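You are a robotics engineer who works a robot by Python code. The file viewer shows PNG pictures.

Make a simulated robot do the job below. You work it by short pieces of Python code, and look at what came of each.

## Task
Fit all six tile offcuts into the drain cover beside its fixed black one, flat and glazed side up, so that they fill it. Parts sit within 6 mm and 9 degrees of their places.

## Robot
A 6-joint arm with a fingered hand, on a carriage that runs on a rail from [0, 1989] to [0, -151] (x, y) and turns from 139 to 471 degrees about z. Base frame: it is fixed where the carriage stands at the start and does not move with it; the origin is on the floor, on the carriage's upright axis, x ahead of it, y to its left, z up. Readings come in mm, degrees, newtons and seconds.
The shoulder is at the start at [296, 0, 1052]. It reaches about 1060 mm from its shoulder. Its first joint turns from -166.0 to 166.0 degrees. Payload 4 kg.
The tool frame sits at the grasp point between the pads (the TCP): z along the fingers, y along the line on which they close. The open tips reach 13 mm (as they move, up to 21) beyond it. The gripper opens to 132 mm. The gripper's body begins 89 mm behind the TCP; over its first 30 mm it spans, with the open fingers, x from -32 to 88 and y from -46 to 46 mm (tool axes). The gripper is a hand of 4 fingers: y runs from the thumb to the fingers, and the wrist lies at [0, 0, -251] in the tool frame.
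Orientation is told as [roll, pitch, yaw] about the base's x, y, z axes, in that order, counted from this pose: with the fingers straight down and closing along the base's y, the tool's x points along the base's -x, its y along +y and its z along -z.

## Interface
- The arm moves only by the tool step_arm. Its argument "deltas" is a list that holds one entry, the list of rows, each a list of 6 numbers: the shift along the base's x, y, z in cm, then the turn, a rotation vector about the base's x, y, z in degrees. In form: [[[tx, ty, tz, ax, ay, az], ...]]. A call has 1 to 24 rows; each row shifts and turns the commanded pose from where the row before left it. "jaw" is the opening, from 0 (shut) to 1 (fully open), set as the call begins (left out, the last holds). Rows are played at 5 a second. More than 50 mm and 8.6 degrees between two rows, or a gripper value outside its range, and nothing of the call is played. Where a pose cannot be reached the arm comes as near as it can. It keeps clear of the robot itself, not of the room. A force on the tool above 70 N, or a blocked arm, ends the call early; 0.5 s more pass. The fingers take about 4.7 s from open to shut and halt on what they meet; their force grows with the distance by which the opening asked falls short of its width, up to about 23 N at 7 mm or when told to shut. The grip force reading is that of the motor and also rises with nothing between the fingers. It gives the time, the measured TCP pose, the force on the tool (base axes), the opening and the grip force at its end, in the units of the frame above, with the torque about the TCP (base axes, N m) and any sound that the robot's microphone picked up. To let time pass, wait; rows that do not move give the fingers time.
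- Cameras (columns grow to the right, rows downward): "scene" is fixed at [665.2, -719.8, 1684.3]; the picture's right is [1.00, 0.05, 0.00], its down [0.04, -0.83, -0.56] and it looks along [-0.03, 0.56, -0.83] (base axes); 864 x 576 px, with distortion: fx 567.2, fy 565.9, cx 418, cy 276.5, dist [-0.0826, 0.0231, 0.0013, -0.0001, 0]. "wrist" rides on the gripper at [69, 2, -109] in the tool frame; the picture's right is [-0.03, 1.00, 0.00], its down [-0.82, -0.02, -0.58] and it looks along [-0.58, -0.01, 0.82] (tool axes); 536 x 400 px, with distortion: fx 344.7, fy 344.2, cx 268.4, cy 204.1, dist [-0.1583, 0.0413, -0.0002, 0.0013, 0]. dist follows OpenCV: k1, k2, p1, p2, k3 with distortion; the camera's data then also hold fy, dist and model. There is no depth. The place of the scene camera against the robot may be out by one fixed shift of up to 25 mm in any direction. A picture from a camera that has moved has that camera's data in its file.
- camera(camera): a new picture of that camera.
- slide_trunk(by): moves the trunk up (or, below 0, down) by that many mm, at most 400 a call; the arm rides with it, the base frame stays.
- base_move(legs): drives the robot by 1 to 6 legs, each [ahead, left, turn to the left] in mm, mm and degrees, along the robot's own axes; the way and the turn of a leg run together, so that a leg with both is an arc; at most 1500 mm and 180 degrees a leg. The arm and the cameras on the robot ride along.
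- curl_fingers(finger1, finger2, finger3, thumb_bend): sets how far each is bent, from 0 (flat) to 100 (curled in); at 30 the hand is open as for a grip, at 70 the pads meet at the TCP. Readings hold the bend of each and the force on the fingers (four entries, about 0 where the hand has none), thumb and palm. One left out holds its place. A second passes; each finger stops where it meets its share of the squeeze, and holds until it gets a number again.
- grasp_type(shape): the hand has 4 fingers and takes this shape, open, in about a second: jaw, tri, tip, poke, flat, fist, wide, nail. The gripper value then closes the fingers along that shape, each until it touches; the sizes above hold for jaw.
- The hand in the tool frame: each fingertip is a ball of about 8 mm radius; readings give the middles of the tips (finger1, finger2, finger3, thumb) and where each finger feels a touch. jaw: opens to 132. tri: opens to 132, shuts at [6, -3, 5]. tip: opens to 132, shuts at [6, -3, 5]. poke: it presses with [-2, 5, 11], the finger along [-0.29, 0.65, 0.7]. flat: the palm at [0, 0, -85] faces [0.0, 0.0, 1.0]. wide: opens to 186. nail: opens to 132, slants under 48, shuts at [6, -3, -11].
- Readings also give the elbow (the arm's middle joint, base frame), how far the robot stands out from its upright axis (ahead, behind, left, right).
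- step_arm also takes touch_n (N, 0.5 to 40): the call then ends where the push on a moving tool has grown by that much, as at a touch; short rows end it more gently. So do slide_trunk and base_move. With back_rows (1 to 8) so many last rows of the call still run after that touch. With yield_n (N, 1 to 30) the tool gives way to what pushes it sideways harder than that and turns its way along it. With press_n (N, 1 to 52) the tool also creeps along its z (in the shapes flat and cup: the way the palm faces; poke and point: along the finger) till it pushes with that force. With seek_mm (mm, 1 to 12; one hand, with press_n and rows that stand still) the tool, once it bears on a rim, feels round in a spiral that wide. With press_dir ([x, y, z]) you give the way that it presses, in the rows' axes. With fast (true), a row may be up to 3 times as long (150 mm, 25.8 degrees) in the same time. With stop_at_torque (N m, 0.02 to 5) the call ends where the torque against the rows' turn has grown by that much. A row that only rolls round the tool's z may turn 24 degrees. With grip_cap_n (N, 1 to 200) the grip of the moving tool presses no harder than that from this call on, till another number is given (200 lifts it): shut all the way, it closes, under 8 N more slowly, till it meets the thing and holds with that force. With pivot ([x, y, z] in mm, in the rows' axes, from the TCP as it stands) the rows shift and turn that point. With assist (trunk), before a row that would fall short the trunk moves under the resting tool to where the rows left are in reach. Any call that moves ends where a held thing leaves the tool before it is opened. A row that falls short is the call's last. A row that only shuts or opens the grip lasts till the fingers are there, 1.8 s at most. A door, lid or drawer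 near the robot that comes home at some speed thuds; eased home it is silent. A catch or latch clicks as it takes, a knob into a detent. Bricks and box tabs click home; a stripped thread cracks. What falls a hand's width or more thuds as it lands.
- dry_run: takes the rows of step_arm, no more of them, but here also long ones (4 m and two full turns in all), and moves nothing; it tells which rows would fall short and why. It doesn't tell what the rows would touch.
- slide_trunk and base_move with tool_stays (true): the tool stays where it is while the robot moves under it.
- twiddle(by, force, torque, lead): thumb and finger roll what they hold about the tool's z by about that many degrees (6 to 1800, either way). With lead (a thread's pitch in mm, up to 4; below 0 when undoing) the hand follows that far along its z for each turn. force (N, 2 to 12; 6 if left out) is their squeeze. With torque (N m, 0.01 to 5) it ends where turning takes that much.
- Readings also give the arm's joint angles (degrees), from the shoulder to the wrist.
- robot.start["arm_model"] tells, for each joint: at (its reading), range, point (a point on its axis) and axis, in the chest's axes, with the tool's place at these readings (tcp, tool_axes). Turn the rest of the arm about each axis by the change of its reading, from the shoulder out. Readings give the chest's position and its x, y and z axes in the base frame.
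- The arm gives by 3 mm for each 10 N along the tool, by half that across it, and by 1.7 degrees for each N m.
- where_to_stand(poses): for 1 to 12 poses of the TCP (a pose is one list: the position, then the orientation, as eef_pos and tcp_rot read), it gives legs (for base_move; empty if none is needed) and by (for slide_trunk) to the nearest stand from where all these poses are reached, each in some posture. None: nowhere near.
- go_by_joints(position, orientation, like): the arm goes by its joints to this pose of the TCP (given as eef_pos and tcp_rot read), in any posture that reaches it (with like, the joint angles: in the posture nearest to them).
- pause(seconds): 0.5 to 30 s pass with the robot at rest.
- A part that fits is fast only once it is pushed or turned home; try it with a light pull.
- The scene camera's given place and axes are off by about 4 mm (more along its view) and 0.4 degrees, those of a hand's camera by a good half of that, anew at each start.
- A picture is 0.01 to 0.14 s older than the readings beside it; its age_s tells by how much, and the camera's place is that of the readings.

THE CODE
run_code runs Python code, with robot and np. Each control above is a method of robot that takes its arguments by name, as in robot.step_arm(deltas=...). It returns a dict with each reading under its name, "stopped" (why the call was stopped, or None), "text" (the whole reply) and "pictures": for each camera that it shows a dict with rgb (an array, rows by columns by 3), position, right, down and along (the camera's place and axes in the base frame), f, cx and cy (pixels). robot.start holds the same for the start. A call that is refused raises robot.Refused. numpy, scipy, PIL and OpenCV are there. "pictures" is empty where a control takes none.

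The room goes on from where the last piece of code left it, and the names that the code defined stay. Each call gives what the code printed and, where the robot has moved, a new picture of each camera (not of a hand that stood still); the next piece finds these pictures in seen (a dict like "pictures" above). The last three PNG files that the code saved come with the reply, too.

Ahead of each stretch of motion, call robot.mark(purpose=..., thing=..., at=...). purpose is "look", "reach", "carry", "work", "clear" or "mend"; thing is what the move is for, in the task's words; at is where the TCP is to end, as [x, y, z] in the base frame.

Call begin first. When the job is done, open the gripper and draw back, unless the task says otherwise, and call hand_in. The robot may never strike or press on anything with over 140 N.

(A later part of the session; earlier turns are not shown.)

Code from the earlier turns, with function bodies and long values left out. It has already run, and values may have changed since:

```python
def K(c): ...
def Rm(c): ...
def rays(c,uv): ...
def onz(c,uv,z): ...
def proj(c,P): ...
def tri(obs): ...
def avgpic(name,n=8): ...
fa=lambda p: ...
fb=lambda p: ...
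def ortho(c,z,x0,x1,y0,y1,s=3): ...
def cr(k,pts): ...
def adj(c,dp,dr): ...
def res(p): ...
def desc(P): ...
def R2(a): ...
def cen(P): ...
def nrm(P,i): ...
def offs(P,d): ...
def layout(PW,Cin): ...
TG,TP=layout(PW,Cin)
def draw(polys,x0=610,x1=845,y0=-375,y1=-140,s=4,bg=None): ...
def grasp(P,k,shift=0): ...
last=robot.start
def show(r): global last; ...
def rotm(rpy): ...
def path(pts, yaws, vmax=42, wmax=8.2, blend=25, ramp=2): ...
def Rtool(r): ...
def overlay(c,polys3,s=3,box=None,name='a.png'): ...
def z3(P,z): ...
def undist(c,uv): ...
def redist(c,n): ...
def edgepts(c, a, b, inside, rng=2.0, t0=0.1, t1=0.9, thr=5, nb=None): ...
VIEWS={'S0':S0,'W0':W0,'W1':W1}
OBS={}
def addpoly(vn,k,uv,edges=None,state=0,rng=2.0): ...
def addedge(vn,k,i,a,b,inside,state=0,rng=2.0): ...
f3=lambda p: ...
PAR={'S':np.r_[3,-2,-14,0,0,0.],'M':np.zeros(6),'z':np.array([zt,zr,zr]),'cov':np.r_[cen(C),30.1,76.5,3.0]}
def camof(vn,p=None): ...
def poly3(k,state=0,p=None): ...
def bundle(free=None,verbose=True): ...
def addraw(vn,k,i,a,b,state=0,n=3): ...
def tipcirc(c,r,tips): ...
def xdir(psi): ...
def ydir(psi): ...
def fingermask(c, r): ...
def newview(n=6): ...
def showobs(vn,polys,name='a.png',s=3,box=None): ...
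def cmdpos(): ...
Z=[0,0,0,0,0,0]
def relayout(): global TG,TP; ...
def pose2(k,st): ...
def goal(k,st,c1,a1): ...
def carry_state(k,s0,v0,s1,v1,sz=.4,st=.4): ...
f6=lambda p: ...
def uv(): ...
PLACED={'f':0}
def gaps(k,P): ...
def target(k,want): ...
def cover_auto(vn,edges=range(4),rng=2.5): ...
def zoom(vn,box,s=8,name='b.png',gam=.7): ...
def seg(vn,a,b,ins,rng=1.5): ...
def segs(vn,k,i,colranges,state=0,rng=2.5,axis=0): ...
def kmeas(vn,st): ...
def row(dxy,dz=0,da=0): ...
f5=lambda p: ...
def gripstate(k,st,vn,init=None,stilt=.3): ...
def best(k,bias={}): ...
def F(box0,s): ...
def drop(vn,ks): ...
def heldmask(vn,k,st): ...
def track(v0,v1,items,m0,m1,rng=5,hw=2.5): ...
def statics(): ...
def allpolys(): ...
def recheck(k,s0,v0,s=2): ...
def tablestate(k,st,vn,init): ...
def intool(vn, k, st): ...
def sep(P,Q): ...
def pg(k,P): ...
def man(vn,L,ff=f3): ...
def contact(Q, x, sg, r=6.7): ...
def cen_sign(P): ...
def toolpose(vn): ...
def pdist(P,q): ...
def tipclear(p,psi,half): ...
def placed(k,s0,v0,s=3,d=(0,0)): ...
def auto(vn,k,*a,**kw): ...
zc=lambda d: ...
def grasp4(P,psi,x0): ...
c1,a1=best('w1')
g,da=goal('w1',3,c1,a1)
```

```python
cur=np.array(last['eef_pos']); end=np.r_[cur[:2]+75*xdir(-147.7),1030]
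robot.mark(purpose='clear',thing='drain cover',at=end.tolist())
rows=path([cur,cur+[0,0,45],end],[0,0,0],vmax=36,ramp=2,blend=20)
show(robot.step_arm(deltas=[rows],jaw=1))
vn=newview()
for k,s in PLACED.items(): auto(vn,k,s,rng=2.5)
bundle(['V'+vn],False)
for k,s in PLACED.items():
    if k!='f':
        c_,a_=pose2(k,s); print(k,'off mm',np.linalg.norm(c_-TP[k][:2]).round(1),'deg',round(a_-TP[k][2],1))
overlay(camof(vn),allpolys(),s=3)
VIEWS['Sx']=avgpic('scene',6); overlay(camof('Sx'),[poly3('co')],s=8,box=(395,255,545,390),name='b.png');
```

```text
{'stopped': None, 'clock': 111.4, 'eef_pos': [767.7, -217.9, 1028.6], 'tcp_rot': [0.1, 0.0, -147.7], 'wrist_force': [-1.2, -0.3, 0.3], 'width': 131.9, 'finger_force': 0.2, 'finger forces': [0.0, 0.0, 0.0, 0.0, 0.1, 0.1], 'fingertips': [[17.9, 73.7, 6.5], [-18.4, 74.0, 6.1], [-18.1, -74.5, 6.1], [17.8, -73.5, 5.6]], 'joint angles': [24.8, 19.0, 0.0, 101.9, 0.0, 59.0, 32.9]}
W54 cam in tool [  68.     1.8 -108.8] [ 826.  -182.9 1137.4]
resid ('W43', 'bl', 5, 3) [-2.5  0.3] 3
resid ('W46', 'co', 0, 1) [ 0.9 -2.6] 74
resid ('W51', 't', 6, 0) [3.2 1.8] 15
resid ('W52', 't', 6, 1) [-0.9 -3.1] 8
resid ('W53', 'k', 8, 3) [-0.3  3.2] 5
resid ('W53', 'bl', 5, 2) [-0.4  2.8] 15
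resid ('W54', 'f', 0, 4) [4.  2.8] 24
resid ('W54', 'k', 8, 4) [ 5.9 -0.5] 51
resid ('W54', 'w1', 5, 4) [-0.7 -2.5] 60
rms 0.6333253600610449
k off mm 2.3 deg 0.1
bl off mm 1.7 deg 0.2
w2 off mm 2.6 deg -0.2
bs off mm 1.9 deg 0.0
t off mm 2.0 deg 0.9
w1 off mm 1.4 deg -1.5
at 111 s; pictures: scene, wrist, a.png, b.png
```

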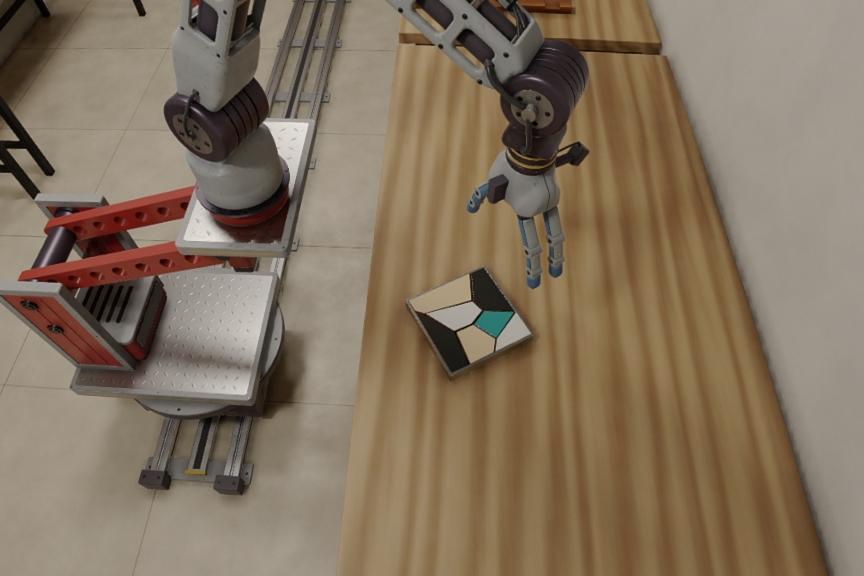

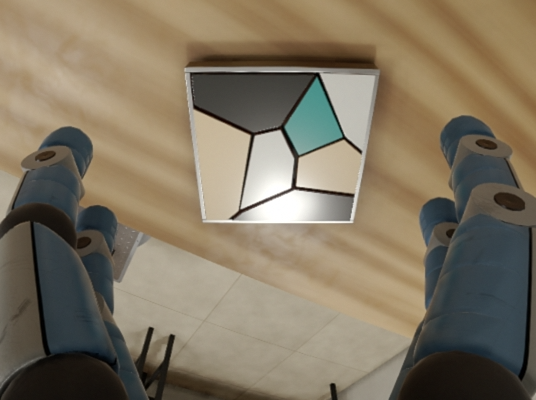

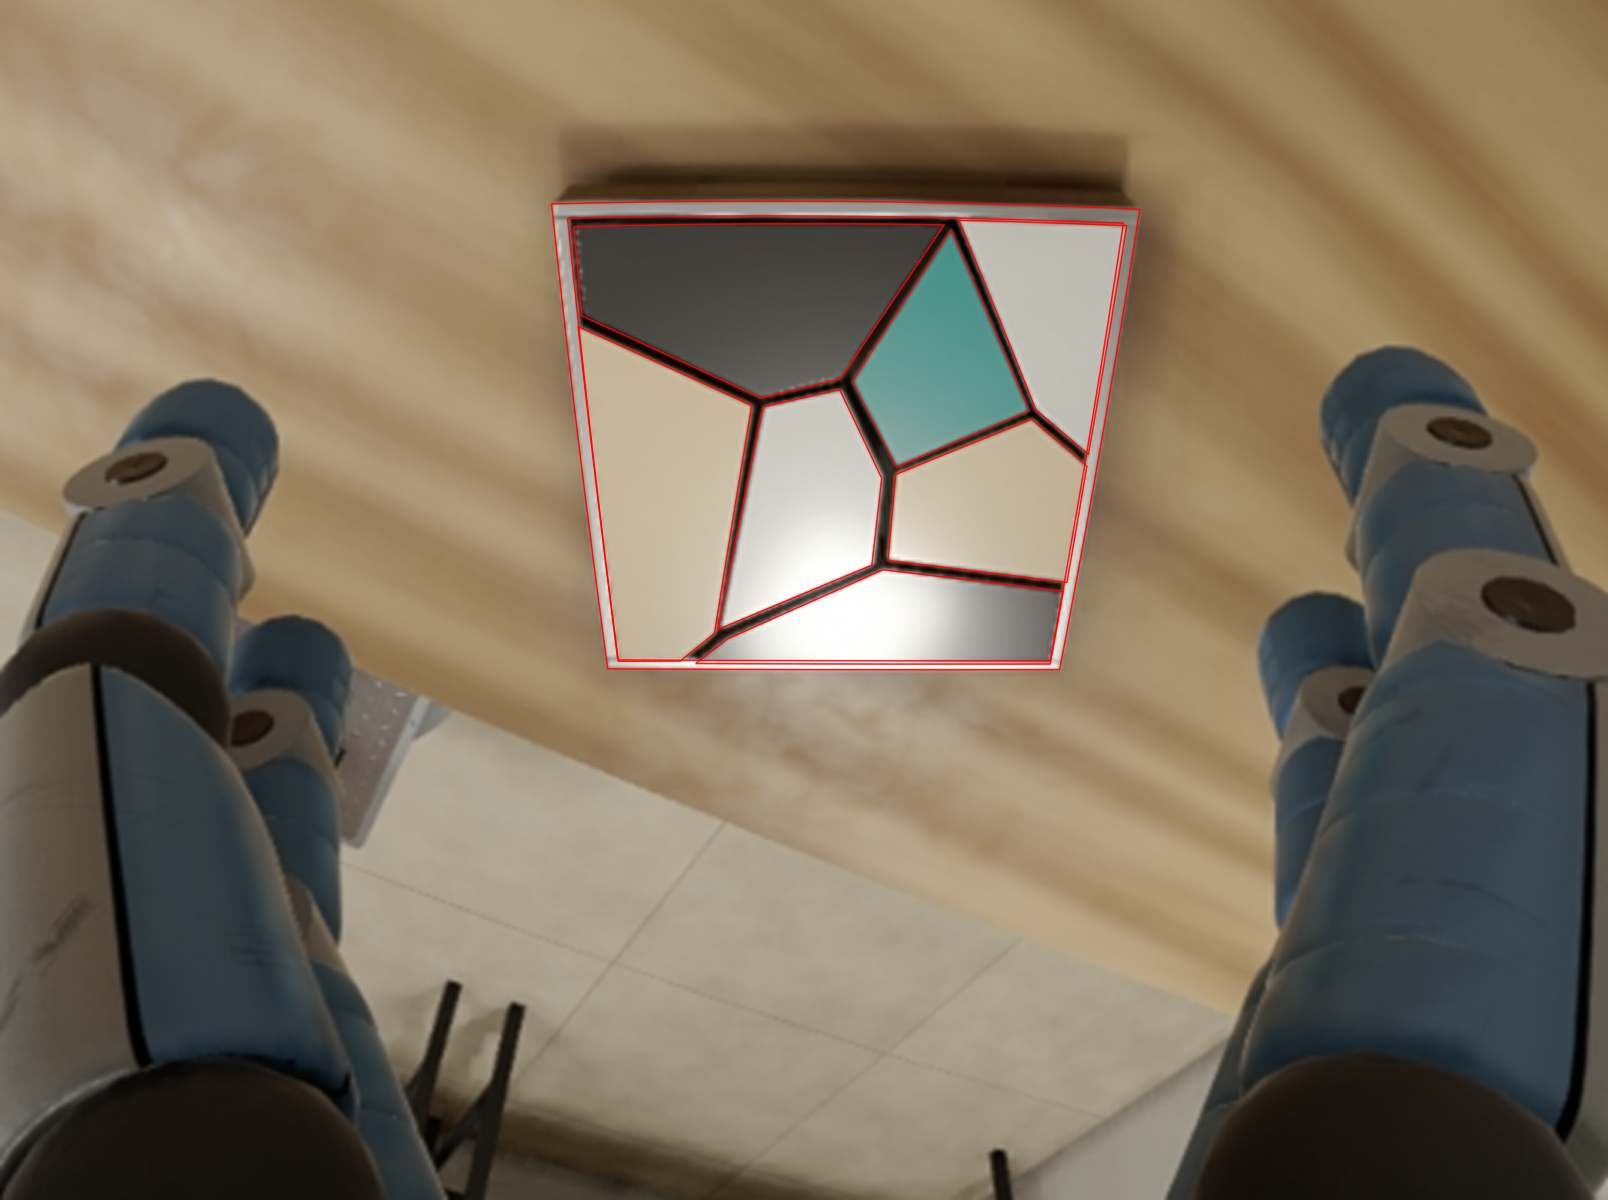

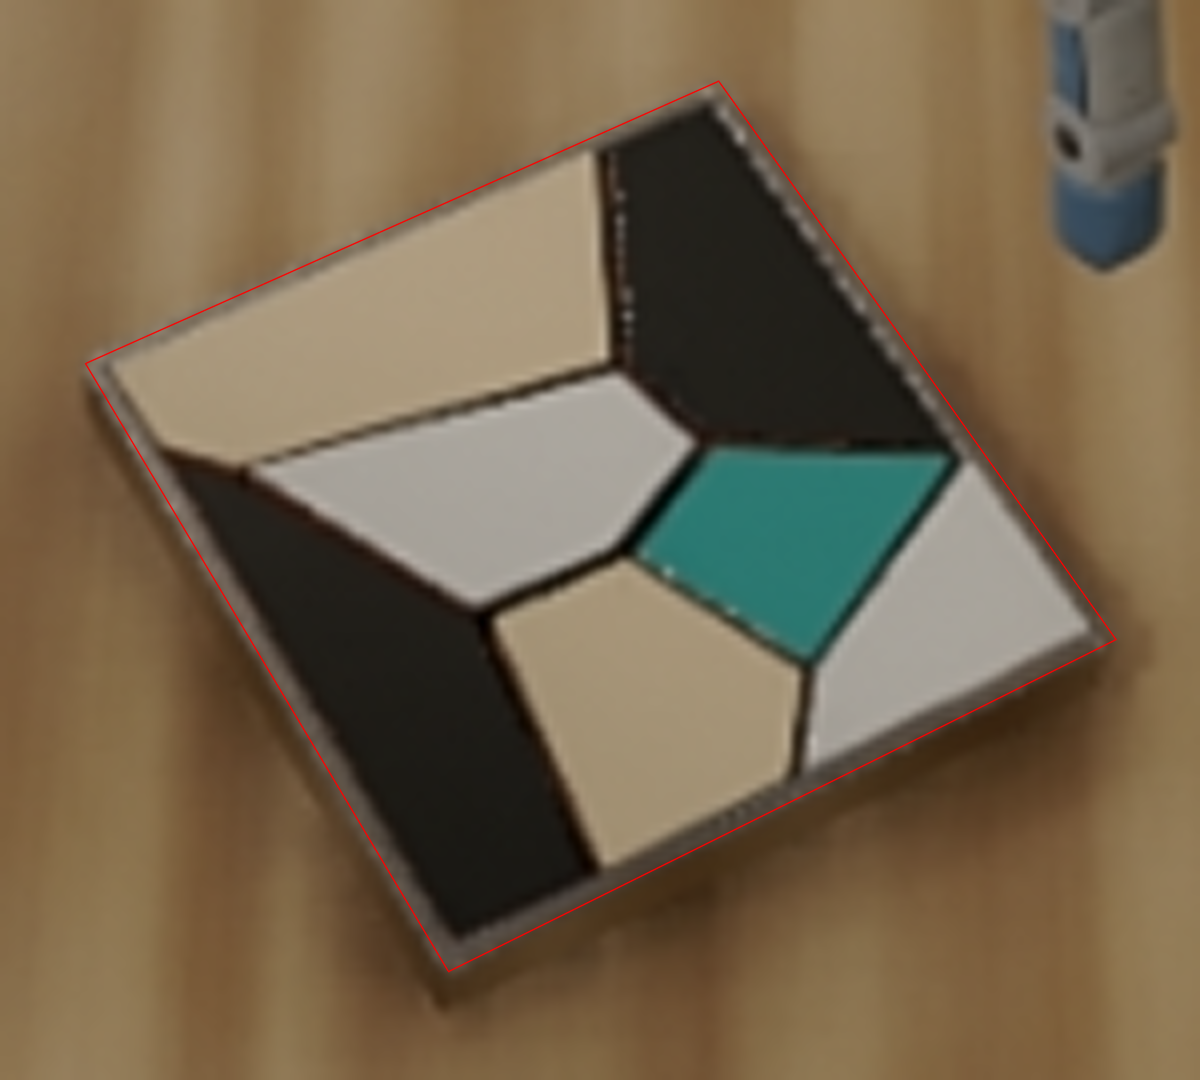

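Request:
hand_in()

```text
Handed in.
```

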